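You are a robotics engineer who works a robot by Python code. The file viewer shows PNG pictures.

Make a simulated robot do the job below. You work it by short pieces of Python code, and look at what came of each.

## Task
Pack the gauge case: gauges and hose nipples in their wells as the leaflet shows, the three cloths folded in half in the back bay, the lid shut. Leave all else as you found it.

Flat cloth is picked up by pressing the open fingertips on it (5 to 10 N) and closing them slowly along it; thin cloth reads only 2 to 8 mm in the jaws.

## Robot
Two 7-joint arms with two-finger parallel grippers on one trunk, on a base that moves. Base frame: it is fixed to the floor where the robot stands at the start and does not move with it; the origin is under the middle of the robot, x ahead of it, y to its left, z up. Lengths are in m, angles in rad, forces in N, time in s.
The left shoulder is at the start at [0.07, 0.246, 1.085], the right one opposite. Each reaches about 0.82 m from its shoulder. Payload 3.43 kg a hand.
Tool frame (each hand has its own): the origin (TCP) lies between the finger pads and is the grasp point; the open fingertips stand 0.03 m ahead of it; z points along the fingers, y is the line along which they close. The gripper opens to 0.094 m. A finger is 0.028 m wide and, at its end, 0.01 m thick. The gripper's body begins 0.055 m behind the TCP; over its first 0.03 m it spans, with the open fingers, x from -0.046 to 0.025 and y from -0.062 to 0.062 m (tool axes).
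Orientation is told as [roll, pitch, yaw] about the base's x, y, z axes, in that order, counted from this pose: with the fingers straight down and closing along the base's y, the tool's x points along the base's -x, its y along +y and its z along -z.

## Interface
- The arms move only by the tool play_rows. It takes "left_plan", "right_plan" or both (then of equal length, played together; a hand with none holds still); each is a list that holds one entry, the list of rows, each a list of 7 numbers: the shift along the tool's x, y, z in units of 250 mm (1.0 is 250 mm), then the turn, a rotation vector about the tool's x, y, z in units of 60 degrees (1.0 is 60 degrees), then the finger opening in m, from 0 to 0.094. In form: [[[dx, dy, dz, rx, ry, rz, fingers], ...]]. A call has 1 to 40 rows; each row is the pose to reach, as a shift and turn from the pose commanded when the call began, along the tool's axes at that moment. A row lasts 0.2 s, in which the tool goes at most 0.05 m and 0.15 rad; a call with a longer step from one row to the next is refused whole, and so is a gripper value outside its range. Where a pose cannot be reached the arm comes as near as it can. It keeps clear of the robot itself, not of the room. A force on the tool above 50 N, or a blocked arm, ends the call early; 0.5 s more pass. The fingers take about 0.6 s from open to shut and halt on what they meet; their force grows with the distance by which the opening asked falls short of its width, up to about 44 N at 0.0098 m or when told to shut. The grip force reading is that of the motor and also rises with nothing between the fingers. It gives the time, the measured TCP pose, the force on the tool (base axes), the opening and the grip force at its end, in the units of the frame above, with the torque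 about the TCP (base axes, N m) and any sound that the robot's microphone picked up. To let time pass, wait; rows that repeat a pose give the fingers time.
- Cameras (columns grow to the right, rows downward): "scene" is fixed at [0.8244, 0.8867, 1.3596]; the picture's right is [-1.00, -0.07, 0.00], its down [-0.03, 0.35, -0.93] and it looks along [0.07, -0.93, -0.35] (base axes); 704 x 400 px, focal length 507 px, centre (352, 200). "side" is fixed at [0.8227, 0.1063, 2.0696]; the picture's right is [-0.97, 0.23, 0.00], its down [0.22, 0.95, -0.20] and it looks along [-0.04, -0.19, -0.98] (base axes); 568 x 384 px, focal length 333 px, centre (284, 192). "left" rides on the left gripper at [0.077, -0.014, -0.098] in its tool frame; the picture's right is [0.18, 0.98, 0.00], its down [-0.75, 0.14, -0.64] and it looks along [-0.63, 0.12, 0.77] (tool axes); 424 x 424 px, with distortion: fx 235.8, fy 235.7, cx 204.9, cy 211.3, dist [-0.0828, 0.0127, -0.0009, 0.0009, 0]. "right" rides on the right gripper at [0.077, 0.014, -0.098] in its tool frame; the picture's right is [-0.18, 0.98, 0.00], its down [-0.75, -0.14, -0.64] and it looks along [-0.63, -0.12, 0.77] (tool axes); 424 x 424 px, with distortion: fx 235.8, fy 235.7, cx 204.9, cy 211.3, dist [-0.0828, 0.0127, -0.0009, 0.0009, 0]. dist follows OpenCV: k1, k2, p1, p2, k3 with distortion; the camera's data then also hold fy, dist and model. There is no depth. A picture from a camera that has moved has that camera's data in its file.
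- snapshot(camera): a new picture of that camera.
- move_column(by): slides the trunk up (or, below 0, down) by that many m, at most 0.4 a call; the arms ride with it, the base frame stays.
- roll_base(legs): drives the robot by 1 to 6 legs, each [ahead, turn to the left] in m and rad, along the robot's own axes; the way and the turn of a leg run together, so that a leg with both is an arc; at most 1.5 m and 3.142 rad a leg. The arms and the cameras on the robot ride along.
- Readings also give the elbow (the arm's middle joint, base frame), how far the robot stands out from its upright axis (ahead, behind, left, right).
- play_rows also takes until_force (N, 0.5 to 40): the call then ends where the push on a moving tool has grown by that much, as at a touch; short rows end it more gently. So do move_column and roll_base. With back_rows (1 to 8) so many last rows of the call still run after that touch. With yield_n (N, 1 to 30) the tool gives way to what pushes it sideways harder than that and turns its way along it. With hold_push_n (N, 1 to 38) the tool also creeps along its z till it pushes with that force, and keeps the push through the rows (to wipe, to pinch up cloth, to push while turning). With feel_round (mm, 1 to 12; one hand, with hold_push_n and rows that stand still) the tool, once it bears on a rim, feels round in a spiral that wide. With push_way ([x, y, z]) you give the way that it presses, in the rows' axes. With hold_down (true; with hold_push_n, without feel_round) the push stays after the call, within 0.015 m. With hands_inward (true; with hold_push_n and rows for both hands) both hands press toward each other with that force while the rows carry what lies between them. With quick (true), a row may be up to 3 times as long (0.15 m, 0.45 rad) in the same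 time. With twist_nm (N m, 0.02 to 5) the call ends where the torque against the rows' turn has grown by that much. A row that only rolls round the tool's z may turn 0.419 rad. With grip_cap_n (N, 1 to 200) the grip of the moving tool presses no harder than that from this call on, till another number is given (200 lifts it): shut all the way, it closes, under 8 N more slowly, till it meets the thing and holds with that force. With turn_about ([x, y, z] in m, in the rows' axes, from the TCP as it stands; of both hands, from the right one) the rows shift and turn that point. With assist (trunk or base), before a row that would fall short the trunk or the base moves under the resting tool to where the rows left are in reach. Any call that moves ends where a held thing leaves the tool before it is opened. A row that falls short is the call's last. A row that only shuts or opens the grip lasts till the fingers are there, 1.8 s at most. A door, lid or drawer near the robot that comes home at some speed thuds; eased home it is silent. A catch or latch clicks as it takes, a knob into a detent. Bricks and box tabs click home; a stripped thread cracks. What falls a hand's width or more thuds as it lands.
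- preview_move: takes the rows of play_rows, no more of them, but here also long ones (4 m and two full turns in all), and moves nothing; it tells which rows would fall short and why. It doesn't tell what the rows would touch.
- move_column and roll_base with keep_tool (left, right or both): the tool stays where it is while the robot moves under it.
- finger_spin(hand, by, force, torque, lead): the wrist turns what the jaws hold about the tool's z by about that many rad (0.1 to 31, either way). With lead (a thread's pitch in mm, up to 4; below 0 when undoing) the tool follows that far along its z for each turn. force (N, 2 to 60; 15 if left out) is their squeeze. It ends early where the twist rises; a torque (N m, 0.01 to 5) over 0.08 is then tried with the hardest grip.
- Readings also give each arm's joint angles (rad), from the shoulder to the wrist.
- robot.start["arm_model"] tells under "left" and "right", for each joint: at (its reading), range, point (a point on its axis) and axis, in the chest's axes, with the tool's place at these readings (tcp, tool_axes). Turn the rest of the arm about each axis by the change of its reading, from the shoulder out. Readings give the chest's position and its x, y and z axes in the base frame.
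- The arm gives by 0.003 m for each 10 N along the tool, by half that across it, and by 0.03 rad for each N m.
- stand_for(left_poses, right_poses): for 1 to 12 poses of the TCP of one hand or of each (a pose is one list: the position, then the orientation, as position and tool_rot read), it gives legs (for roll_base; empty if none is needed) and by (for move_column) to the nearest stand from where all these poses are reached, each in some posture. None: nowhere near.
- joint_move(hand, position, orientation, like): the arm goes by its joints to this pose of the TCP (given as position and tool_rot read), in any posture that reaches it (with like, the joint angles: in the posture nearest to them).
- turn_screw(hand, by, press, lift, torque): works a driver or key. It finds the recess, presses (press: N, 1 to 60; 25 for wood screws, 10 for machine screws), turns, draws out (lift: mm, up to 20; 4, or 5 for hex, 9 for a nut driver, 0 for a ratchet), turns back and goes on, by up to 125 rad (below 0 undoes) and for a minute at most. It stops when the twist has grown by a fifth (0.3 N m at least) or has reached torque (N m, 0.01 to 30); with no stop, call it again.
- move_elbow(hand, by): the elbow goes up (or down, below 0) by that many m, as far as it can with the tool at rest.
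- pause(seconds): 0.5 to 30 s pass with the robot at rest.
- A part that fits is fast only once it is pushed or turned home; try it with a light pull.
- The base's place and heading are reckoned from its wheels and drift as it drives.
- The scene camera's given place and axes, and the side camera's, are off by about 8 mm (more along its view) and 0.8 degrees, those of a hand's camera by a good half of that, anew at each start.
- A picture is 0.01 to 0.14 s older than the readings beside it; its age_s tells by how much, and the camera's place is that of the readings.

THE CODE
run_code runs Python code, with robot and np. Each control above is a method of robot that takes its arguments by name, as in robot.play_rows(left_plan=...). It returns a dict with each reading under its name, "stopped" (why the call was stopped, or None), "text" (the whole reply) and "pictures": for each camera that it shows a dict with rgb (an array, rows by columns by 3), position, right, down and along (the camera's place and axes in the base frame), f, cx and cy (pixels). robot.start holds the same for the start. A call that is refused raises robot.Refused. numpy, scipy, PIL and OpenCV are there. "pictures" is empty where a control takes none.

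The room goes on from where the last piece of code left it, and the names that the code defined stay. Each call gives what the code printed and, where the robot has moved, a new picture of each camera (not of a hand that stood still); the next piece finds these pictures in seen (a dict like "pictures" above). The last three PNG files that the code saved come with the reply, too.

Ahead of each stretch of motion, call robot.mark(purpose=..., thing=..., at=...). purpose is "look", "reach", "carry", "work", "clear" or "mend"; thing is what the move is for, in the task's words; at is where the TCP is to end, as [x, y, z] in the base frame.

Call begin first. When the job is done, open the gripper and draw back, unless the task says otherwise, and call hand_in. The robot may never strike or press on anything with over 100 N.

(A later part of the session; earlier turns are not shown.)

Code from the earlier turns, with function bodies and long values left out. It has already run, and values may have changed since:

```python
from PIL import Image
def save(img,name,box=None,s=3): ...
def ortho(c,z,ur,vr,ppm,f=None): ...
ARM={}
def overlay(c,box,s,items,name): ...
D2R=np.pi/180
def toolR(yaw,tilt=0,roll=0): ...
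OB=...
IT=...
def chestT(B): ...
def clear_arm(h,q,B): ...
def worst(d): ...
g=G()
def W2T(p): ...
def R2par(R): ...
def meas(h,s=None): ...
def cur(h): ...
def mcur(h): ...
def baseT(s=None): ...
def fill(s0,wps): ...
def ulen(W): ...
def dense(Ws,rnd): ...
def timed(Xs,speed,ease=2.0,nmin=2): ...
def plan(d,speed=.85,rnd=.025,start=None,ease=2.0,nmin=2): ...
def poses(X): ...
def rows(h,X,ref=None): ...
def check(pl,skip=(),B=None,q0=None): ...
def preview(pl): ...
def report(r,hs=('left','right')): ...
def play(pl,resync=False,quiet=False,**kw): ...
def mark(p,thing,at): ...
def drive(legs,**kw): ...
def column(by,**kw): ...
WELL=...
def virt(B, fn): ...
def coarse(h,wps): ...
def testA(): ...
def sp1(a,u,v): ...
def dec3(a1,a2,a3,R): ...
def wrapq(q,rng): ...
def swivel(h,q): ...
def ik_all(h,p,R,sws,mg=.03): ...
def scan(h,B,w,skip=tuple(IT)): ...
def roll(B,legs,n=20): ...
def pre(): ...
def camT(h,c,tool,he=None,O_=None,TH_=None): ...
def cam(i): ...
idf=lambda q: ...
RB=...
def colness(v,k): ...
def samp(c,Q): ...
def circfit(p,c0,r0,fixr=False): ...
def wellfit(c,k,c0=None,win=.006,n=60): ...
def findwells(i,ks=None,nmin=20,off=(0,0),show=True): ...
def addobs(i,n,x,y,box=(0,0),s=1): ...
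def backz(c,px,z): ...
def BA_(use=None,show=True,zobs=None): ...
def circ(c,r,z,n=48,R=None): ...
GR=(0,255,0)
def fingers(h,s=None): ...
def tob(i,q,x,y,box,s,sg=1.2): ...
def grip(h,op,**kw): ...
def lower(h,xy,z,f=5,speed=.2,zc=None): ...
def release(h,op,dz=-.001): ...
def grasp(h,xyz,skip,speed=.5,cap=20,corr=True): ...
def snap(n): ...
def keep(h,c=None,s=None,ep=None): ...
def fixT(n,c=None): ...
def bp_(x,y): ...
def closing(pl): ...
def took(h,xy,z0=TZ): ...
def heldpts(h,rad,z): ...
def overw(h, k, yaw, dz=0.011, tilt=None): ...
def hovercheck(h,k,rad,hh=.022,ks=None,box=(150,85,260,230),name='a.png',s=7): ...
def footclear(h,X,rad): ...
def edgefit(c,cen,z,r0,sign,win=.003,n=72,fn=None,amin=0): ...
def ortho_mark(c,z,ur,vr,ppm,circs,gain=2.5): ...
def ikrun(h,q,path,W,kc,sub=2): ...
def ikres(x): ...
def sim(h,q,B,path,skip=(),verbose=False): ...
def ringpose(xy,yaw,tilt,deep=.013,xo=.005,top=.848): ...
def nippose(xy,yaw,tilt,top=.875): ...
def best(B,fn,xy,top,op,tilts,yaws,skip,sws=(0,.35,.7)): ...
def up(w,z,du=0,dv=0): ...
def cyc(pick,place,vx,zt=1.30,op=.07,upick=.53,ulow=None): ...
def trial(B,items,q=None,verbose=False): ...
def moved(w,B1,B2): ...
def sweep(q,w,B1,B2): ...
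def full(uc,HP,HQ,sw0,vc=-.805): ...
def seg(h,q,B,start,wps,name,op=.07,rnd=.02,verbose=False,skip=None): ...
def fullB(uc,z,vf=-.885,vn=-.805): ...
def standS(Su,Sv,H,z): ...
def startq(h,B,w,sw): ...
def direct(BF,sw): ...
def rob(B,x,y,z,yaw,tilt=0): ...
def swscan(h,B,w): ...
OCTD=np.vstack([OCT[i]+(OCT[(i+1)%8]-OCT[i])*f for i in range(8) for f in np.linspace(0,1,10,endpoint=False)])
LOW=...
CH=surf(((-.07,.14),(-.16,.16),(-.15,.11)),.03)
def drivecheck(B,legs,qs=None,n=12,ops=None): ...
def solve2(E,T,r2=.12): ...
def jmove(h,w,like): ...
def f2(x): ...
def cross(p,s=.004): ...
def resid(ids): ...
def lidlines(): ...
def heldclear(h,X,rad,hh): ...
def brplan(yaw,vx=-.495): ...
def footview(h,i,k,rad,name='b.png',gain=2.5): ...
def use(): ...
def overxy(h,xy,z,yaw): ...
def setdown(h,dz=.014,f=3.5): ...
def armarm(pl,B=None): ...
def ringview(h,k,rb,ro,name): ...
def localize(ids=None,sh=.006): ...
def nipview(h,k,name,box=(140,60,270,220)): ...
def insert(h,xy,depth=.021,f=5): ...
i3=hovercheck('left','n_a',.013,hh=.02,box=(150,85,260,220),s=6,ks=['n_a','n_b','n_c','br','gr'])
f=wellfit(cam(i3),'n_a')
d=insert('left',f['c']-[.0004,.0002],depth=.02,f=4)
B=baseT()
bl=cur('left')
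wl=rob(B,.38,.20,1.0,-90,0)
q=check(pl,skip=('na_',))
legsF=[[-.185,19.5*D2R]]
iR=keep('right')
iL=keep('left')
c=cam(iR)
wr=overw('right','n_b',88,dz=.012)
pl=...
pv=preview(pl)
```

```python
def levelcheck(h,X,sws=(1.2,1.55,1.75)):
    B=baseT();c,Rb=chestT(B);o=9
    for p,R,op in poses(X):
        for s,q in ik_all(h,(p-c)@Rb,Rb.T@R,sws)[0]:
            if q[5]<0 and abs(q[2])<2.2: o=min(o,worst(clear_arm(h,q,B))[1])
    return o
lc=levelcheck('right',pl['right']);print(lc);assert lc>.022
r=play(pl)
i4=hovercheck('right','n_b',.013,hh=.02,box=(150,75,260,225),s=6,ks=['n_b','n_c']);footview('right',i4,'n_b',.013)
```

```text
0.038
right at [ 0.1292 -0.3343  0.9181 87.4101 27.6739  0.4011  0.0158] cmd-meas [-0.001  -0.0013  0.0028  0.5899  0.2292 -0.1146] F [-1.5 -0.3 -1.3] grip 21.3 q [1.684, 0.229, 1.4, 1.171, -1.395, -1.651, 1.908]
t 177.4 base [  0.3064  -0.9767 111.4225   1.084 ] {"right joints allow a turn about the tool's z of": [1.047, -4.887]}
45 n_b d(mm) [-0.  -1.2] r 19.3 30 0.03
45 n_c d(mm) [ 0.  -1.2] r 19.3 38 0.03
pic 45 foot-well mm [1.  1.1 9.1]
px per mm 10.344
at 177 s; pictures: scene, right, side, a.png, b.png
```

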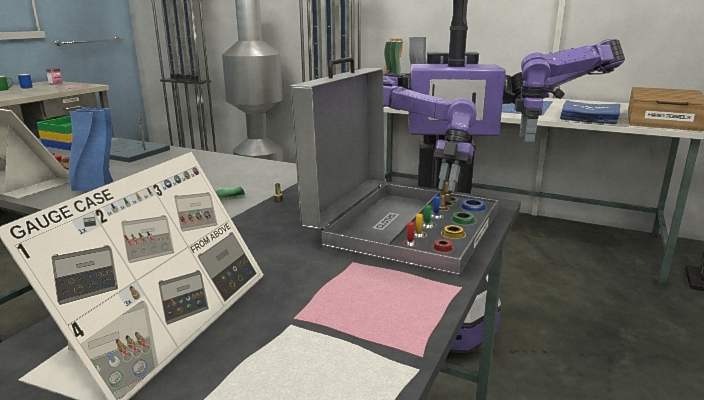

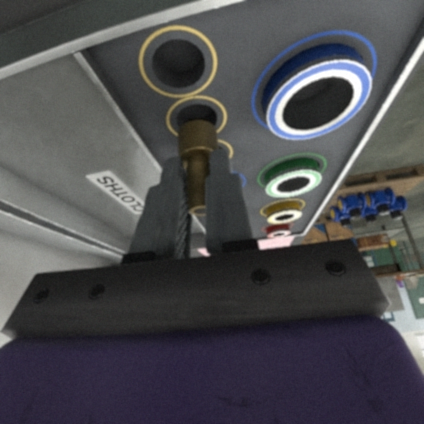

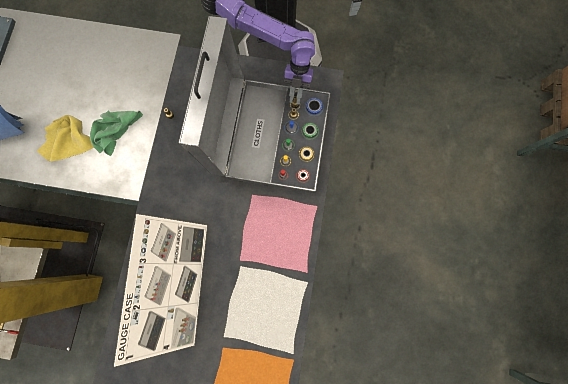

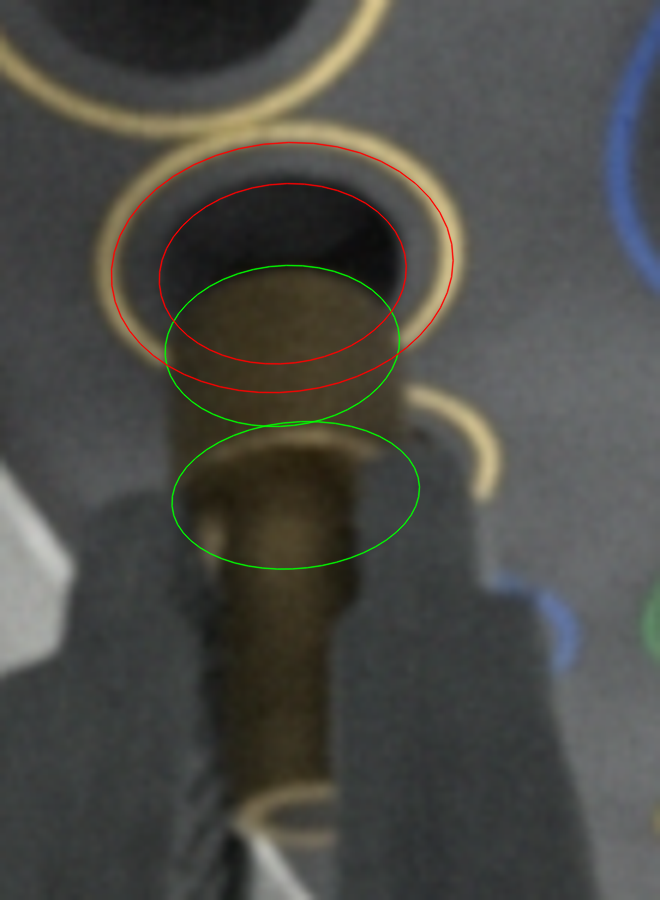

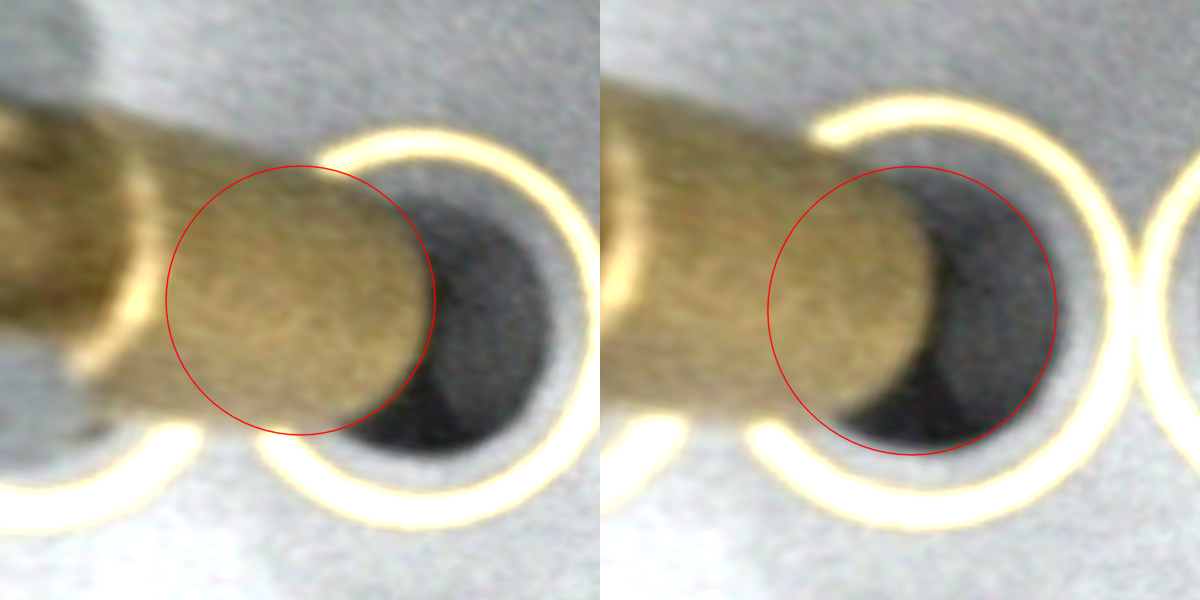

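```python
f=wellfit(cam(i4),'n_b');off=(cur('right')-mcur('right'))[:2]
d=insert('right',f['c']-[.0002,.0002]+.35*off,depth=.02,f=4)
if d>.012:
    mark('clear','hose nipple',cur('right')+[0,0,.07,0,0,0,0])
    r=grip('right',.034);IT['nb_']=(*WELL['n_b'],.009,.072)
    localize()
```

```text
resync right [0.0018 0.0009 0.0021]
STOPPED: stopped in row 4 (right hand): the force on the tool changed by as much as was asked; the commanded pose now lies on the row's line, as far along as the tool got
right at [ 0.1285 -0.3363  0.8939 87.4101 27.6739  0.2865  0.0158] cmd-meas [0. 0. 0. 0. 0. 0.] F [-1.1 -0.2 -1.5] grip 20.7 q [1.667, 0.223, 1.36, 1.175, -1.419, -1.599, 1.913]
t 179.4 base [  0.3063  -0.9768 111.4225   1.0821] {"right joints allow a turn about the tool's z of": [1.047, -4.887], 'stopped in row 4 (right hand)': "the force on the tool changed by as much as was asked; the commanded pose now lies on the row's line, as far along as the tool got"}
depth in well 0.0151 foot-target mm [1. 1.]
right at [ 0.1285 -0.3361  0.8939 87.4101 27.6739  0.2865  0.0338] cmd-meas [ 0.0001 -0.0002  0.     -0.      0.      0.    ] F [-1.3 -0.5 -0.6] grip 0.1 q [1.665, 0.222, 1.36, 1.171, -1.419, -1.599, 1.911]
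t 179.9 base [  0.3065  -0.9769 111.4225   1.0823] {'left_mean force': [-0.23, 0.16, 0.14], 'right_mean force': [-1.18, 0.14, -0.81], "right joints allow a turn about the tool's z of": [1.047, -4.887]}
localize [-0.0003 -0.0011  0.0003] 0.04 [  0.3063  -0.9758 111.4048   1.0823]
at 180 s; pictures: scene, right, side
```

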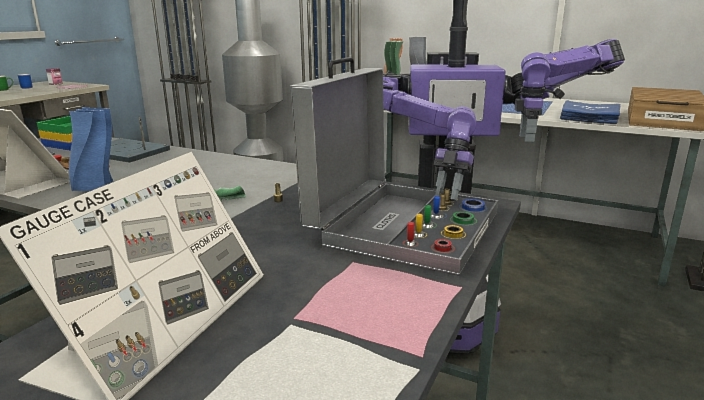

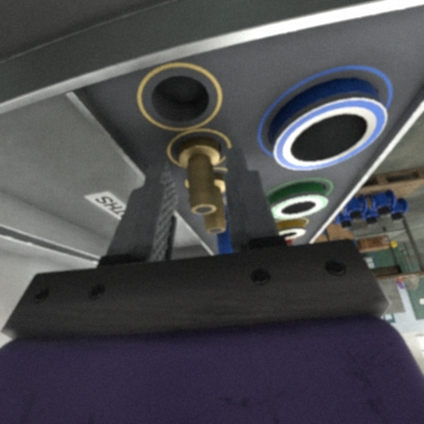

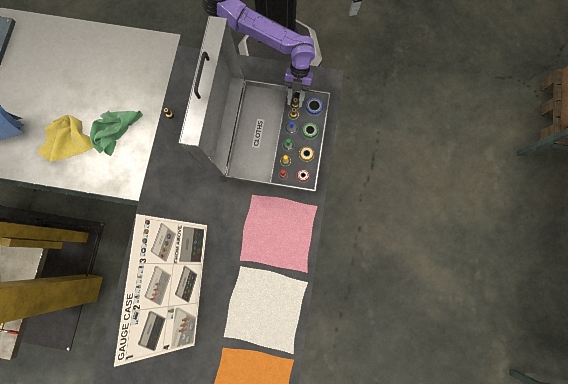

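```python
import inspect
print(cur('right'), cur('left'), baseT())
print(IT); print(OB)
```

```text
[ 0.1285 -0.3351  0.8939 87.3925 27.6739  0.2865  0.034 ] [-0.0182 -0.6949  0.9995 21.4884 -0.      0.      0.06  ] [  0.3063  -0.9758 111.4048   1.0823]
{'n2': (np.float64(0.6131660301188001), np.float64(-0.21114932852982266), 0.012, 0.054), 'bp_': (np.float64(0.12759979133967006), np.float64(-0.2294238896771903), 0.01, 0.082), 'gp_': (np.float64(0.1276330114476536), np.float64(-0.15744773530037415), 0.01, 0.082), 'rp_': (np.float64(0.12711476699072902), np.float64(-0.03740277665884346), 0.01, 0.082), 'yp_': (np.float64(0.12746158253416115), np.float64(-0.09330343074593436), 0.01, 0.082), 'gr_': (np.float64(0.05368336206747666), np.float64(-0.2273378842246584), 0.027, 0.046), 'br_': (np.float64(0.05409948746322861), np.float64(-0.32783885088416365), 0.03, 0.046), 'rr_': (np.float64(0.05388642628198904), np.float64(-0.04709480913897669), 0.0185, 0.046), 'yr_': (np.float64(0.05400637689046875), np.float64(-0.13295471828221025), 0.022, 0.046), 'na_': (np.float64(0.12827438865556423), np.float64(-0.2827700316552887), 0.009, 0.072), 'nb_': (np.float64(0.12834590485080669), np.float64(-0.32378804681961454), 0.009, 0.072)}
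{'table': (array([0.303 , 0.2175, 0.8   ]), array([0.35  , 0.7425, 0.02  ]), array([[1., 0., 0.],
       [0., 1., 0.],
       [0., 0., 1.]])), 'case': (array([ 0.1695, -0.1955,  0.8395]), array([0.1695, 0.1995, 0.0195]), array([[1., 0., 0.],
       [0., 1., 0.],
       [0., 0., 1.]])), 'lid': (array([ 0.375, -0.195,  1.029]), array([0.027, 0.201, 0.171]), array([[ 0.9984,  0.    ,  0.0558],
       [ 0.    ,  1.    ,  0.    ],
       [-0.0558,  0.    ,  0.9984]])), 'handle': (array([ 0.3835, -0.2   ,  1.2215]), array([0.0065, 0.065 , 0.0215]), array([[1., 0., 0.],
       [0., 1., 0.],
       [0., 0., 1.]])), 'leaflet': (array([0.4366, 0.4083, 0.9506]), array([0.005, 0.21 , 0.152]), array([[ 0.8585, -0.0992,  0.5031],
       [ 0.0859,  0.9951,  0.0497],
       [-0.5056,  0.0005,  0.8628]]))}
at 180 s; pictures: none, as the robot has not moved
```

```python
h='right'
print(g.held, WELL['n_c'])
a=cur(h)
P=nippose(IT['n2'],80,16);print(np.round(P,4))
R=toolR(*P[3:6]);print(R)
for yaw,tilt in [(80,16),(88,16),(88,22),(75,20)]:
    P=nippose(IT['n2'],yaw,tilt);R=toolR(*P[3:6]);hv=np.array(P[:3])-R[:,2]*.02+[0,0,.026]
    pl=plan({h:[[a[0],a[1]-.012,.935,None,None,None,.034],[.16,-.46,.955,90,20,0,.04],[.30,-.495,.955,98,8,0,.045],[.505,-.48,.955,92,8,0,.045],[*hv,yaw,tilt,0,.045]]})
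    check(pl,skip=('nb_','na_'));print(yaw,tilt,levelcheck(h,pl[h]),preview(pl)[:200])
```

```text
{'left': (array([0.0001, 0.    , 0.0591]), array([-0.002, -0.002, -1.   ])), 'right': (array([0.0157, 0.    , 0.0549]), array([-0.468 ,  0.0044, -0.8837]))} [ 0.1283 -0.3647]
[ 0.6122 -0.2165  0.8787 80.     16.      0.    ]
[[-0.1669 -0.9848  0.0479]
 [-0.9467  0.1736  0.2714]
 [-0.2756  0.     -0.9613]]
  right 21 rows; ik err ('lim', (0.25, 4), 'L', 0.321, 0.556, 'sw', 1.32) arm ('lid', 0.041) hand ('br_', 0.019) q [ 1.99  1.12  1.    1.16 -1.05 -1.47  0.98]
80 16 0.039 every row is in reach
  right 21 rows; ik err ('lim', (0.25, 4), 'L', 0.321, 0.556, 'sw', 1.33) arm ('lid', 0.041) hand ('br_', 0.019) q [ 1.99  1.13  1.01  1.15 -1.03 -1.45  0.81]
88 16 0.039 every row is in reach
  right 20 rows; ik err ('lim', (0.25, 4), 'L', 0.321, 0.55, 'sw', 1.38) arm ('lid', 0.041) hand ('br_', 0.019) q [ 2.02  1.23  1.02  1.31 -1.19 -1.35  0.86]
88 22 0.039 every row is in reach
  right 20 rows; ik err ('lim', (0.25, 4), 'L', 0.321, 0.55, 'sw', 1.35) arm ('lid', 0.041) hand ('br_', 0.019) q [ 2.01  1.16  1.01  1.26 -1.18 -1.43  1.14]
75 20 0.039 every row is in reach
at 180 s; pictures: scene, side
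```

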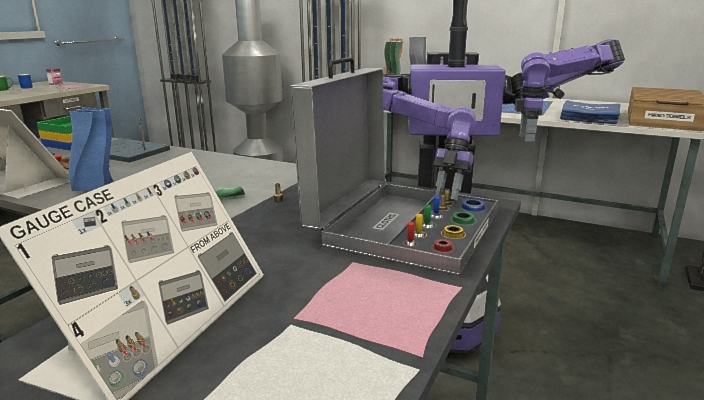

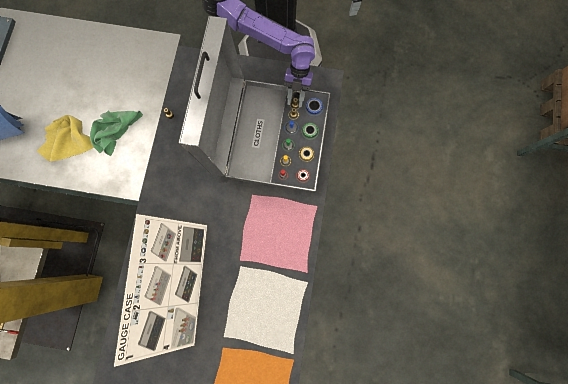

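```python
yaw,tilt=84,18
P=nippose(IT['n2'],yaw,tilt);R=toolR(*P[3:6]);hv=np.array(P[:3])-R[:,2]*.02+[0,0,.026]
pl=plan({h:[[a[0],a[1]-.012,.935,None,None,None,.034],[.16,-.46,.955,90,20,0,.04],[.30,-.495,.955,98,8,0,.045],[.505,-.48,.955,92,8,0,.045],[*hv,yaw,tilt,0,.045]]})
check(pl,skip=('nb_','na_'))
mark('reach','hose nipple',hv)
r=play(pl)
n=nipview(h,'n2','a.png')
print(mcur(h))
```

```text
right 21 rows; ik err ('lim', (0.25, 4), 'L', 0.321, 0.551, 'sw', 1.34) arm ('lid', 0.041) hand ('br_', 0.019) q [ 2.01  1.16  1.01  1.21 -1.1  -1.43  0.92]
right at [ 0.6114 -0.2224  0.9241 84.0693 17.8763  0.      0.0448] cmd-meas [ 0.0004 -0.0013 -0.0006 -0.0693  0.1237 -0.    ] F [-0.6 -0.3 -0.6] grip 0.1 q [1.733, 1.19, 1.398, 1.203, -1.203, -1.541, 0.955]
t 184.7 base [  0.3066  -0.9757 111.3991   1.0861] {"right joints allow a turn about the tool's z of": [2.094, -3.84]}
right 46 (array([ 0.6121, -0.2091]), np.float64(0.004400197569664757), 72, 0.00010932890388597526) [ 0.6132 -0.2111]
[ 0.6114 -0.2224  0.9241 84.0693 17.8763  0.      0.0448]
at 185 s; pictures: scene, right, side, a.png
```

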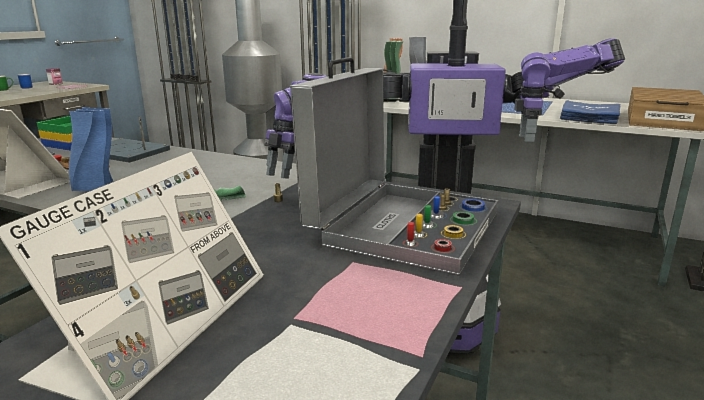

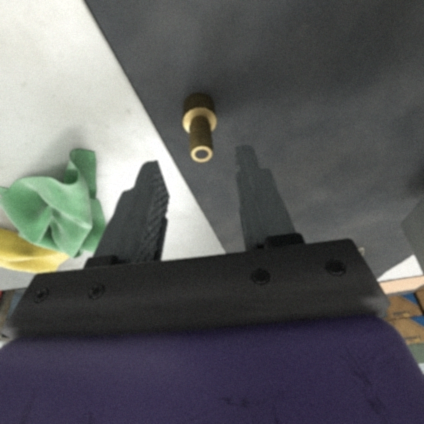

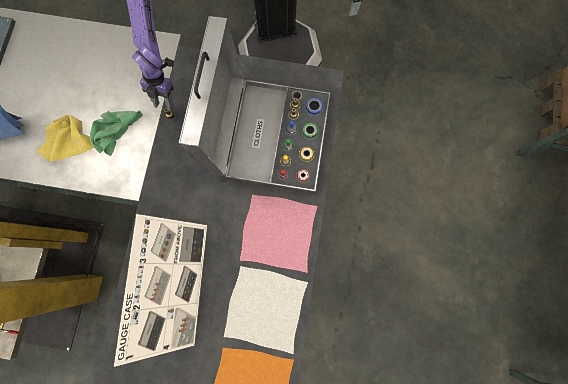

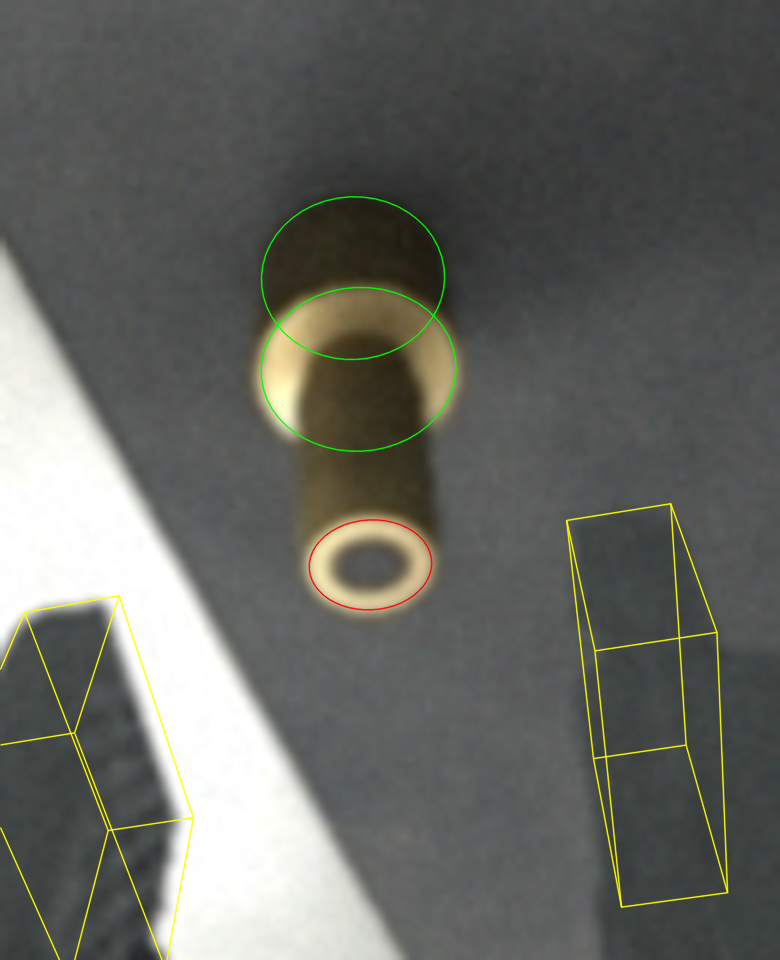

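```python
P=nippose(n,yaw,tilt)
mark('reach','hose nipple',P)
r=grasp(h,P[:3],skip=('n2',),cap=22)
took(h,n)
del IT['n2']
W=overw(h,'n_c',88,dz=.012);print(np.round(W,4))
m=cur(h)
pl=plan({h:[[m[0],m[1]-.005,.93],[.50,-.485,.955,100,10,0],[.30,-.495,.955,98,8,0],[.16,-.46,.955,90,14,0],[W[0],W[1]-.004,W[2]+.022,*W[3:]],W]})
check(pl);print(levelcheck(h,pl[h]),heldclear(h,pl[h],.0125,.02),preview(pl)[:200])
```

```text
right 4 rows; ik err ('lim', (1.13, 4), 'L', 0.548, 0.555, 'sw', 1.4) arm ('lid', 0.149) hand ('table', 0.103) q [ 1.72  1.16  1.26  1.16 -1.21 -1.37  0.89]
right at [ 0.6117 -0.2143  0.8782 84.0693 17.9909  0.      0.0157] cmd-meas [ 0.0001 -0.0022 -0.0002 -0.0693  0.0091  0.    ] F [-0.6 -0.1  0.1] grip 20.5 q [1.662, 1.155, 1.353, 1.147, -1.23, -1.4, 0.895]
t 187.7 base [  0.3065  -0.9756 111.3991   1.0861] {'left_mean force': [-0.2, 0.13, -0.22], 'right_mean force': [-0.51, 0.18, -0.04], "right joints allow a turn about the tool's z of": [2.094, -3.84]}
in tool [0.0131 0.0001 0.0569]
[ 0.1281 -0.3698  0.9232 88.     17.9909 -0.    ]
  right 20 rows; ik err ('lim', (0.21, 4), 'L', 0.312, 0.553, 'sw', 1.09) arm ('lid', 0.051) hand ('nb_', 0.016) q [ 1.88  0.18  1.14  1.2  -1.01 -1.53  1.83]
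0.039 [('case', 0.006), ('nb_', 0.019), ('br_', 0.04)] every row is in reach
at 188 s; pictures: scene, right, side
```

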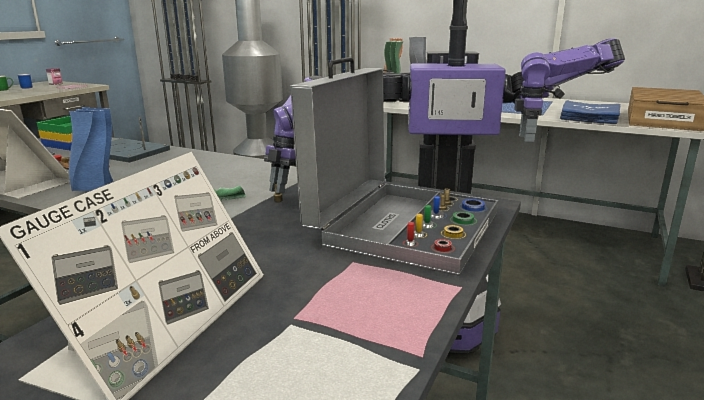

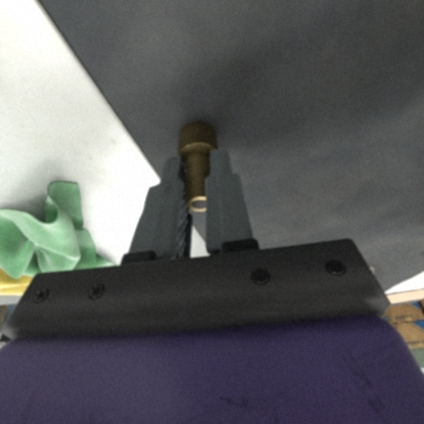

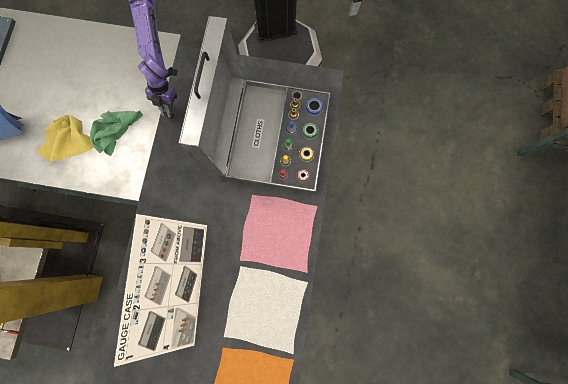

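```python
mark('carry','hose nipple',W)
r=play(pl)
i=hovercheck(h,'n_c',.0125,hh=.02,ks=['n_c'])
wf=wellfit(cam(i),'n_c');print(wf)
```

```text
right at [ 0.1277 -0.37    0.9236 88.2519 18.1055 -0.1146  0.0157] cmd-meas [ 0.0004  0.0001 -0.0004 -0.2519 -0.1146  0.1146] F [-1.  -0.4 -1.7] grip 21.4 q [1.728, 0.232, 1.391, 1.197, -1.161, -1.723, 1.909]
t 192.1 base [  0.3063  -0.9756 111.3991   1.0838] {"right joints allow a turn about the tool's z of": [1.745, -4.887]}
47 n_c d(mm) [-0.  -0.3] r 19.2 29 0.04
pic 47 foot-well mm [-0.3 -0.  12.4]
{'c': array([ 0.1283, -0.3649]), 'r': np.float64(0.019221049178241724), 'n': 29, 'rms': 3.8947166245472085e-05, 'px': array([[170.7502, 129.822 ],
       [171.7093, 131.9764],
       [173.0733, 133.9582],
       [219.1934, 134.3785],
       [220.6919, 132.475 ],
       [221.8579, 130.4011],
       [222.8172, 128.2265],
       [223.4217, 125.9515],
       [223.7447, 123.6191],
       [223.7721, 121.2535],
       [223.5244, 118.8753],
       [223.0012, 116.5027],
       [222.0887, 114.1989],
       [220.8561, 111.9848],
       [219.4717, 109.7945],
       [217.6224, 107.8489],
       [215.6214, 105.978 ],
       [213.3281, 104.3301],
       [210.8084, 102.9001],
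       [208.099 , 101.6997],
       [174.8032, 109.0865],
       [173.0043, 111.1209],
       [171.702 , 113.3925],
       [170.6378, 115.713 ],
       [169.8712, 118.0868],
       [169.47  , 120.4975],
       [169.3591, 122.8988],
       [169.487 , 125.2706],
       [170.0207, 127.5821]])}
at 192 s; pictures: scene, right, side, a.png
```

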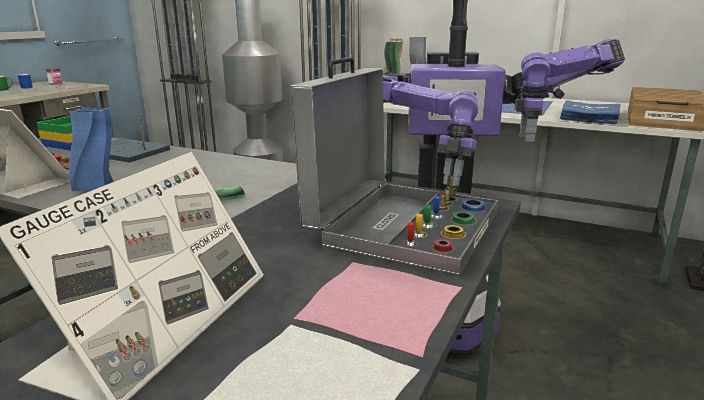

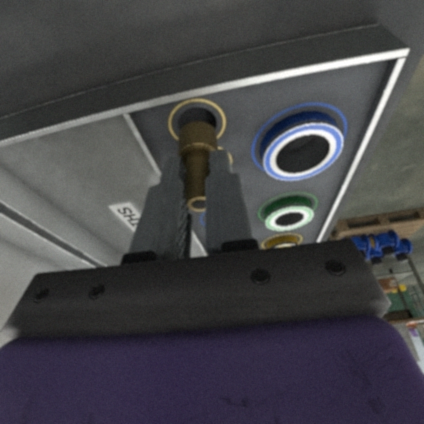

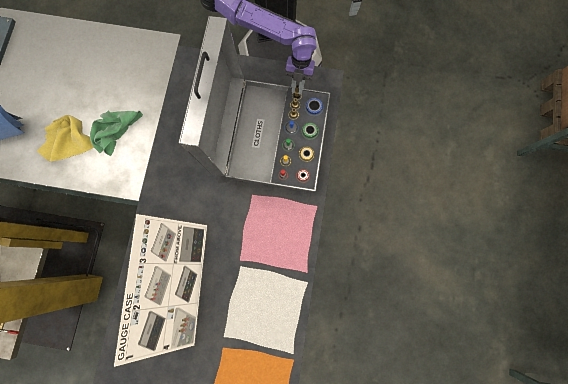

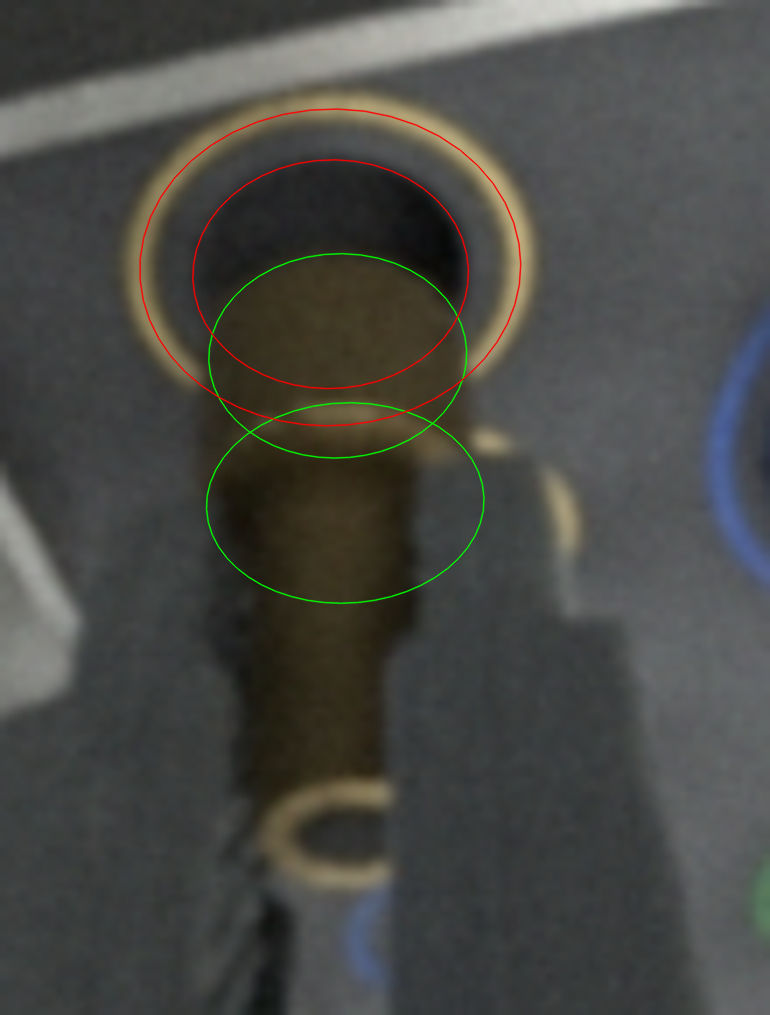

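```python
mark('carry','hose nipple',[W[0],W[1],W[2]-.028])
d=insert(h,wf['c']+[-.0002,0],depth=.02,f=4)
```

```text
resync right [ 0.     -0.      0.0053]
STOPPED: stopped in row 5 (right hand): the force on the tool changed by as much as was asked; the commanded pose now lies on the row's line, as far along as the tool got
right at [ 0.128  -0.3702  0.8961 88.2519 17.9909 -0.2292  0.0158] cmd-meas [0. 0. 0. 0. 0. 0.] F [-0.7 -0.1 -1.4] grip 21.2 q [1.679, 0.234, 1.382, 1.203, -1.218, -1.676, 1.906]
t 194.2 base [  0.3063  -0.9757 111.3991   1.0847] {"right joints allow a turn about the tool's z of": [1.745, -4.887], 'stopped in row 5 (right hand)': "the force on the tool changed by as much as was asked; the commanded pose now lies on the row's line, as far along as the tool got"}
depth in well 0.0151 foot-target mm [ 0.3 -0.1]
at 194 s; pictures: scene, right, side
```

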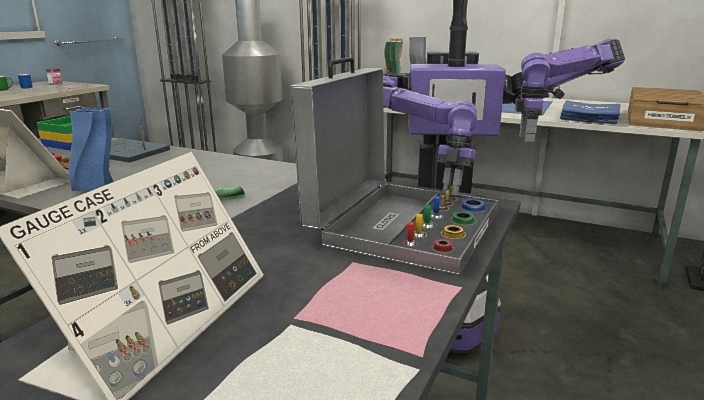

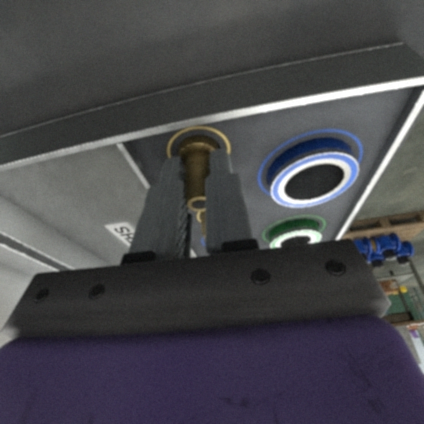

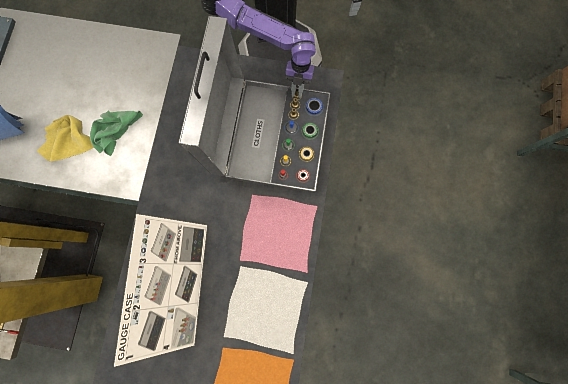

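```python
IT['nc_']=(WELL['n_c'][0],WELL['n_c'][1],.009,.072)
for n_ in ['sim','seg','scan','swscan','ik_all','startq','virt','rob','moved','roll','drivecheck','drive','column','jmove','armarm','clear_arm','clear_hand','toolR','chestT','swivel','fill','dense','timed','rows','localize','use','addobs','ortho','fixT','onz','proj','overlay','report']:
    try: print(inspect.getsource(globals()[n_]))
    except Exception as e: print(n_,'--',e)
```

```text
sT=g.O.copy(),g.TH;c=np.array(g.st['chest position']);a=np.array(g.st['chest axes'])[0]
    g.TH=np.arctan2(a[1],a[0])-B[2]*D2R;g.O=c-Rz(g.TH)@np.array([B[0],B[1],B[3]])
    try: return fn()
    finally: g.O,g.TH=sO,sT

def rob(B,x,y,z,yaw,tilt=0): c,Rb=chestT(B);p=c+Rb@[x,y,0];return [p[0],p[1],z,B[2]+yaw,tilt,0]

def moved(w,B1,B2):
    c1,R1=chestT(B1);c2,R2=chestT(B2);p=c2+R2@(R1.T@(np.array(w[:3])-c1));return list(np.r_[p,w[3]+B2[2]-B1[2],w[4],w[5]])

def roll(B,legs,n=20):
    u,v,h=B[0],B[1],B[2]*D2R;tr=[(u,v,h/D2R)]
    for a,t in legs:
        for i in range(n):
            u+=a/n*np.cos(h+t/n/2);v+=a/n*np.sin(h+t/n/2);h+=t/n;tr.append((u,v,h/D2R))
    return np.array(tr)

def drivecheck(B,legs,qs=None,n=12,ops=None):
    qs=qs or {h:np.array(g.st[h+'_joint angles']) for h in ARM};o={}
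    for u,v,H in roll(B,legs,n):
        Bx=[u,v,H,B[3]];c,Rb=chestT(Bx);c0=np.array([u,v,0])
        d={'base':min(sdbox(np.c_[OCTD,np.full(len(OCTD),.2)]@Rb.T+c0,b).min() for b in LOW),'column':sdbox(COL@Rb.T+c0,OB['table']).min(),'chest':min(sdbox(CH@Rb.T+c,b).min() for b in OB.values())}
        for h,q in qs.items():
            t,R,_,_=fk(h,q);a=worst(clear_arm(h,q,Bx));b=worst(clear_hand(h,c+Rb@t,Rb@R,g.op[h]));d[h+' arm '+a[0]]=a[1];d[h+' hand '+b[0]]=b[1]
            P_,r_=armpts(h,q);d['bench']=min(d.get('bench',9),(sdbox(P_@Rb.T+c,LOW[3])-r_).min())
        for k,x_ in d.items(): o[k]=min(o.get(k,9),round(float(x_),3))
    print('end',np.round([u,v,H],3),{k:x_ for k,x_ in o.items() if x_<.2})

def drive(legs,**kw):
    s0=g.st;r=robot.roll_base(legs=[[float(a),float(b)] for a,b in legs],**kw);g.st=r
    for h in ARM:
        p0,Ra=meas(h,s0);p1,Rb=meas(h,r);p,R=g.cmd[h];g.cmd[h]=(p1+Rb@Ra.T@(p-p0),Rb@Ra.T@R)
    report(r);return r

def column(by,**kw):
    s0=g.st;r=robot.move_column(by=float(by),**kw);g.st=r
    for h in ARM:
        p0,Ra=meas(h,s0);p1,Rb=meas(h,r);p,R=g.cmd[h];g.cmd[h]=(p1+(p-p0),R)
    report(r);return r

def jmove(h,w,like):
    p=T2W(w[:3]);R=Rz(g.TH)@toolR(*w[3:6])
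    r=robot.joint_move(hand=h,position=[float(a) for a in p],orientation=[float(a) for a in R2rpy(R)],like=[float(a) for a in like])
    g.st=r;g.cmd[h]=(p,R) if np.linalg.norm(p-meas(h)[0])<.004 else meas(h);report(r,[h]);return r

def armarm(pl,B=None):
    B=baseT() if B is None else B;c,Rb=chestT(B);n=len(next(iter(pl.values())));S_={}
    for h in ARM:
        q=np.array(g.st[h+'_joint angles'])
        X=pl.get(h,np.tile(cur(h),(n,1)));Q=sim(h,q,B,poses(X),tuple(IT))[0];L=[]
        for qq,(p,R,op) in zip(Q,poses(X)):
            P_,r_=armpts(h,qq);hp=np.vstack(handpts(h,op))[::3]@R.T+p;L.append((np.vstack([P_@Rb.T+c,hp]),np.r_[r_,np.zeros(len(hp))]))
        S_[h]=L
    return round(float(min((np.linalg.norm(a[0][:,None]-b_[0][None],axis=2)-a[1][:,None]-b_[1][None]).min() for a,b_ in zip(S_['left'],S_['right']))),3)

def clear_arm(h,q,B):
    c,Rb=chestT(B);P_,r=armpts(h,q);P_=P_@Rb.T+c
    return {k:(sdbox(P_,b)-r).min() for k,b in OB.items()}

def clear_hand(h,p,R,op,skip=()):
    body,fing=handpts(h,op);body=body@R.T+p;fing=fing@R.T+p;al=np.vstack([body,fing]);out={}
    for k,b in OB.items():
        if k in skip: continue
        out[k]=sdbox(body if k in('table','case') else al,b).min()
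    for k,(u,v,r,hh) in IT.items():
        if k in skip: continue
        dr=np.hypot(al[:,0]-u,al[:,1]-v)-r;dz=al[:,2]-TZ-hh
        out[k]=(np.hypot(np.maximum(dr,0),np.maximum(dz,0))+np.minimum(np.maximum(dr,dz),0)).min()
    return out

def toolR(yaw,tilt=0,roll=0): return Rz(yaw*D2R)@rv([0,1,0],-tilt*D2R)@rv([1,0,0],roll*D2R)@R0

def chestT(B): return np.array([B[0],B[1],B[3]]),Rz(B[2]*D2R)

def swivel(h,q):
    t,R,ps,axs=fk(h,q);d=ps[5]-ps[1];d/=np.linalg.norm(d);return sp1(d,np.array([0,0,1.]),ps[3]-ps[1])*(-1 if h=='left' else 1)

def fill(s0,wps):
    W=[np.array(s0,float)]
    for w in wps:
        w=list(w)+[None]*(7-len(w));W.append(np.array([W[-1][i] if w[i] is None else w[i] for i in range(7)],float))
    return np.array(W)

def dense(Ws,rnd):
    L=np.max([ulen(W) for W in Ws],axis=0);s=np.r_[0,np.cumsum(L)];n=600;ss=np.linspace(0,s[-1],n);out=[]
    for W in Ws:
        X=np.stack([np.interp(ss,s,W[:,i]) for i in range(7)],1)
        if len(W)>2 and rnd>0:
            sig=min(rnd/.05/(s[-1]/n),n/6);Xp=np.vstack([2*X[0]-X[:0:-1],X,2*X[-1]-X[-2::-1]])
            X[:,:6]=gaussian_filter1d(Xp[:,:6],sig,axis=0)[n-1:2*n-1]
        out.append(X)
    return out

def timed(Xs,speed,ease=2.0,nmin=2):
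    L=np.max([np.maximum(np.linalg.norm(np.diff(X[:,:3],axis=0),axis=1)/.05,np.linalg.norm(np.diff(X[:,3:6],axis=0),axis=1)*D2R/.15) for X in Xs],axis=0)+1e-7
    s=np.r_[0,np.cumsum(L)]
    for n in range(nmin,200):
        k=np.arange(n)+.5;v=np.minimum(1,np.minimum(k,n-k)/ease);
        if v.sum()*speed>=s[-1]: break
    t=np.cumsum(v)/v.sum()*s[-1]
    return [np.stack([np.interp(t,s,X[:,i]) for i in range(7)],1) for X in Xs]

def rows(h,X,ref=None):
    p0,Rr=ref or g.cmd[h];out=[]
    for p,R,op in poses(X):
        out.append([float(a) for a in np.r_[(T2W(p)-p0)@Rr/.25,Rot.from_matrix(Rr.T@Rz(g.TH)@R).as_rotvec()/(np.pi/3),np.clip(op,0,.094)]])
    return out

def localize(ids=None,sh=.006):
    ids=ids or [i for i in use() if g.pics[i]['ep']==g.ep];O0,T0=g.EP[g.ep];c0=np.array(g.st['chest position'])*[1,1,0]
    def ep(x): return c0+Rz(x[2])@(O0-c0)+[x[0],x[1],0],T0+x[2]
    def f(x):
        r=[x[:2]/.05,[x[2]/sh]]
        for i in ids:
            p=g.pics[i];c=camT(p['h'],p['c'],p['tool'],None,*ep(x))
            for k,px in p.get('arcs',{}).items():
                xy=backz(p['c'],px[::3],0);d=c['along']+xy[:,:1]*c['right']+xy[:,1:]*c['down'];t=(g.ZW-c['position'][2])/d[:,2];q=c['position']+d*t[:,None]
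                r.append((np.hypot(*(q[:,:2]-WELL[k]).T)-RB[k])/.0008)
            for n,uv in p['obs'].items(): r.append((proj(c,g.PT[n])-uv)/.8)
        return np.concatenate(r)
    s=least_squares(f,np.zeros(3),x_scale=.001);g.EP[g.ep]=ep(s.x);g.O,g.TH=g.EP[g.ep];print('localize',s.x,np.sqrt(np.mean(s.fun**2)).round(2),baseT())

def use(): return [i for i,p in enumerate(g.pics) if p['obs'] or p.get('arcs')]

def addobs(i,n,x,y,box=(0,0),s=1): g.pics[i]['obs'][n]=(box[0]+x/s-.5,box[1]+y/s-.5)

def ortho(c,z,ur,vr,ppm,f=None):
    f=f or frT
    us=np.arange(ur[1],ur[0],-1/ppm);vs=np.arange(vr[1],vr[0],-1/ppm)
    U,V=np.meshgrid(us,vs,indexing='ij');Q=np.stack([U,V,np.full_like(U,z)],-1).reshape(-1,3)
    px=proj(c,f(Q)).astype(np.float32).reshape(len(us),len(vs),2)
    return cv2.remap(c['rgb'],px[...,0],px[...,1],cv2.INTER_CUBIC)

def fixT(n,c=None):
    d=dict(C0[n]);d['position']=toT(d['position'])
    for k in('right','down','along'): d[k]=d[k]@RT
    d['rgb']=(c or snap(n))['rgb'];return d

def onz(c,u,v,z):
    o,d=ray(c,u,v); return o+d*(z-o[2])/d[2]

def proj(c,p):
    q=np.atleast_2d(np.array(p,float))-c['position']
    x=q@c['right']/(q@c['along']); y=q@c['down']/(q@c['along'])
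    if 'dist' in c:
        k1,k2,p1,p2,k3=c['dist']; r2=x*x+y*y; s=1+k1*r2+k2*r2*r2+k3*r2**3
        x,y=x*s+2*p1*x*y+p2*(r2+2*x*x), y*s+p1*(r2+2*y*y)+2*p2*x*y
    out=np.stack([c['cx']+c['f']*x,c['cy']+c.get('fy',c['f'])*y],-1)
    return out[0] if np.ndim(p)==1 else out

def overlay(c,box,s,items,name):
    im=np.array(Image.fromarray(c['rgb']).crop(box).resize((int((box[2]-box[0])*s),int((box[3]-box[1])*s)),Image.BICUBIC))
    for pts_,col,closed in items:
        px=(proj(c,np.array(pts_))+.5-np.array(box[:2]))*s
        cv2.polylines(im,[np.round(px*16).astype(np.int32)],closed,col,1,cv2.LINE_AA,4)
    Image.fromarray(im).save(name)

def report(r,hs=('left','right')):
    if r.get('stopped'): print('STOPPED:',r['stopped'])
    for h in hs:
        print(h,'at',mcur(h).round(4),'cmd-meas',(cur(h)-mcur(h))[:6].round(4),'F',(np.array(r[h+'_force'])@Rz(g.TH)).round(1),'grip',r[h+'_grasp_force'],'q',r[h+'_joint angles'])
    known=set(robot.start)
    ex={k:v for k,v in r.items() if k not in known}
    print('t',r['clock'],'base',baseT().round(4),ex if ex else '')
at 194 s; pictures: none, as the robot has not moved
```

```python
print(g.st['text'])
print(g.PT)
print(LOW, OCTD[:3], CH.min(0),CH.max(0))
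print({h:[j['range'] for j in robot.start['arm_model'][h]['joints']] if 'joints' in robot.start['arm_model'][h] else robot.start['arm_model'][h] for h in ARM})
```

```text
clock: 194.2
left_position: [0.3375, -0.7358, 0.9992]
left_tool_rot: [0.0, -0.005, -0.026]
left_force: [-0.1, 0.1, 0.0]
left_wrist_torque: [-0.01, -0.01, 0.0]
left_opening: 0.0609
left_grasp_force: 0.2
left_joint angles: [2.491, 1.009, 0.946, 2.236, -0.557, -1.751, 0.019]
left_elbow: [0.055, -0.918, 1.213]
right_position: [0.5998, -0.4923, 0.8961]
right_tool_rot: [-0.004, -0.314, 1.141]
right_force: [-0.7, 0.2, -1.4]
right_wrist_torque: [-0.01, -0.1, 0.0]
right_opening: 0.0158
right_grasp_force: 21.2
right_joint angles: [1.679, 0.234, 1.382, 1.203, -1.218, -1.676, 1.906]
right_elbow: [0.823, -0.77, 1.11]
right joints allow a turn about the tool's z of: [1.745, -4.887]
trunk travel left (down, up): [-0.665, 0.175]
robot x, y, heading: [0.5276, -1.1171, 1.541]
stands out: [0.66, 0.27, 0.55, 0.36]
chest position: [0.5286, -1.1195, 1.0847]
chest axes: [[0.0258, 0.9997, -0.0002], [-0.9997, 0.0258, -0.0001], [-0.0001, 0.0003, 1.0]]
stopped in row 5 (right hand): the force on the tool changed by as much as was asked; the commanded pose now lies on the row's line, as far along as the tool got
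{'pink far-right': array([0.2324, 0.0507, 0.8199]), 'pink near-right': array([-0.0193,  0.0536,  0.8211]), 'pink far-left': array([0.2316, 0.2997, 0.8205]), 'white far-right': array([0.2248, 0.3202, 0.8198]), 'case near-left top': array([0.0014, 0.0028, 0.859 ]), 'case near-right top': array([ 0.002 , -0.3939,  0.8581]), 'case far-left top': array([0.3375, 0.0049, 0.8597]), 'case far-right': array([ 0.3402, -0.3925,  0.8583]), 'red plug top': array([0.2896, 0.3224, 0.8852]), 'green top': array([0.4807, 0.0609, 0.885 ]), 'blue top': array([0.4328, 0.1431, 0.8849]), 'nip1': array([ 0.6011, -0.0341,  0.8743]), 'nip2': array([ 0.6132, -0.2111,  0.8734]), 'nip3': array([ 0.3414, -0.4766,  0.8753]), 'lid top': array([0.3583, 0.0037, 1.1992]), 'lid top back': array([0.4099, 0.0031, 1.1983]), 'lid top r': array([ 0.3581, -0.3965,  1.1999]), 'table nr': array([-0.0429, -0.5246,  0.8182]), 'gr top': array([0.5856, 0.1061, 0.8459]), 'yr top': array([ 0.5299, -0.3011,  0.8477]), 'rr top': array([ 0.5219, -0.1112,  0.8476])}
[(array([ 0.305 , -0.4775,  0.4   ]), array([0.325 , 0.0225, 0.4   ]), array([[1., 0., 0.],
       [0., 1., 0.],
       [0., 0., 1.]])), (array([0.305 , 0.9225, 0.4   ]), array([0.325 , 0.0225, 0.4   ]), array([[1., 0., 0.],
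       [0., 1., 0.],
       [0., 0., 1.]])), (array([ 1.335, -0.215,  0.4  ]), array([0.665, 0.355, 0.4  ]), array([[1., 0., 0.],
       [0., 1., 0.],
       [0., 0., 1.]])), (array([ 0.25, -2.22,  0.65]), array([0.95, 0.38, 0.65]), array([[1., 0., 0.],
       [0., 1., 0.],
       [0., 0., 1.]]))] [[0.28   0.11  ]
 [0.264  0.1245]
 [0.248  0.139 ]] [-0.07 -0.16 -0.15] [0.14 0.16 0.11]
{'left': {'at': [2.58832, -0.2604, 0.65136, 0.90809, 0.5243, -2.01411, 1.34041], 'range': [[-1.15192, 2.96706], [-0.40143, 2.56563], [-2.56563, 2.56563], [0.03491, 2.51327], [-2.86234, 2.86234], [-2.86234, 2.86234], [-3.00197, 3.00197]], 'point': [[0.0698, 0.1772, 0.0001], [0.0698, 0.2464, 0.0001], [0.1139, 0.224, 0.0715], [0.2344, 0.1545, 0.2218], [0.319, 0.0928, 0.2588], [0.4966, -0.0483, 0.2752], [0.4967, -0.0483, 0.2202]], 'axis': [[0.0, -1.0, 0.0001], [-0.851, 0.0, 0.5252], [-0.5075, 0.2574, -0.8223], [0.6235, 0.7684, -0.1443], [-0.7811, 0.6202, -0.0721], [-0.8433, -0.1975, 0.4999], [-0.0004, 0.0004, 1.0]], 'slides': [False, False, False, False, False, False, False], 'tcp': [0.4967, -0.0484, 0.0852], 'tool_axes': [[-1.0, 0.0, -0.0004], [0.0, 1.0, -0.0004], [0.0004, -0.0004, -1.0]]}, 'right': {'at': [2.81504, -0.30439, -1.00845, 1.5961, 1.08629, -1.97589, -0.30491], 'range': [[-1.15192, 2.96706], [-0.40143, 2.56563], [-2.56563, 2.56563], [0.03491, 2.51327], [-2.86234, 2.86234], [-2.86234, 2.86234], [-3.00197, 3.00197]], 'point': [[0.0698, -0.177, 0.0001], [0.0698, -0.2462, 0.0001], [0.0963, -0.2201, 0.0786], [0.1757, -0.1833, 0.2638], [0.2471, -0.2622, 0.2956], [0.3787, -0.4475, 0.3061], [0.3787, -0.4475, 0.2511]], 'axis': [[0.0, -1.0, 0.0001], [0.9472, 0.0, -0.3206], [0.3059, 0.2998, 0.9036], [0.7501, 0.5086, -0.4226], [0.5784, -0.8145, 0.0463], [-0.2589, -0.8264, -0.5], [0.001, -0.0006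, -1.0]], 'slides': [False, False, False, False, False, False, False], 'tcp': [0.3789, -0.4476, 0.1161], 'tool_axes': [[-1.0, -0.0007, -0.001], [-0.0007, 1.0, -0.0006], [0.001, -0.0006, -1.0]]}}
at 194 s; pictures: none, as the robot has not moved
```

```python
def avg(n,k=6):
    cs=[snap(n) for _ in range(k)];c=dict(cs[0]);c['rgb']=np.mean([x['rgb'] for x in cs],0).round().astype(np.uint8);return c
sd=fixT('side',avg('side'));sc=fixT('scene',avg('scene'))
ur,vr=(-.1,.45),(-.45,.95)
o=ortho(sd,.821,ur,vr,1000,idf)
Image.fromarray(o).save('a.png')
save(sc['rgb'],'b.png',(0,140,280,400),4)
```

```text
at 194 s; pictures: a.png, b.png
```

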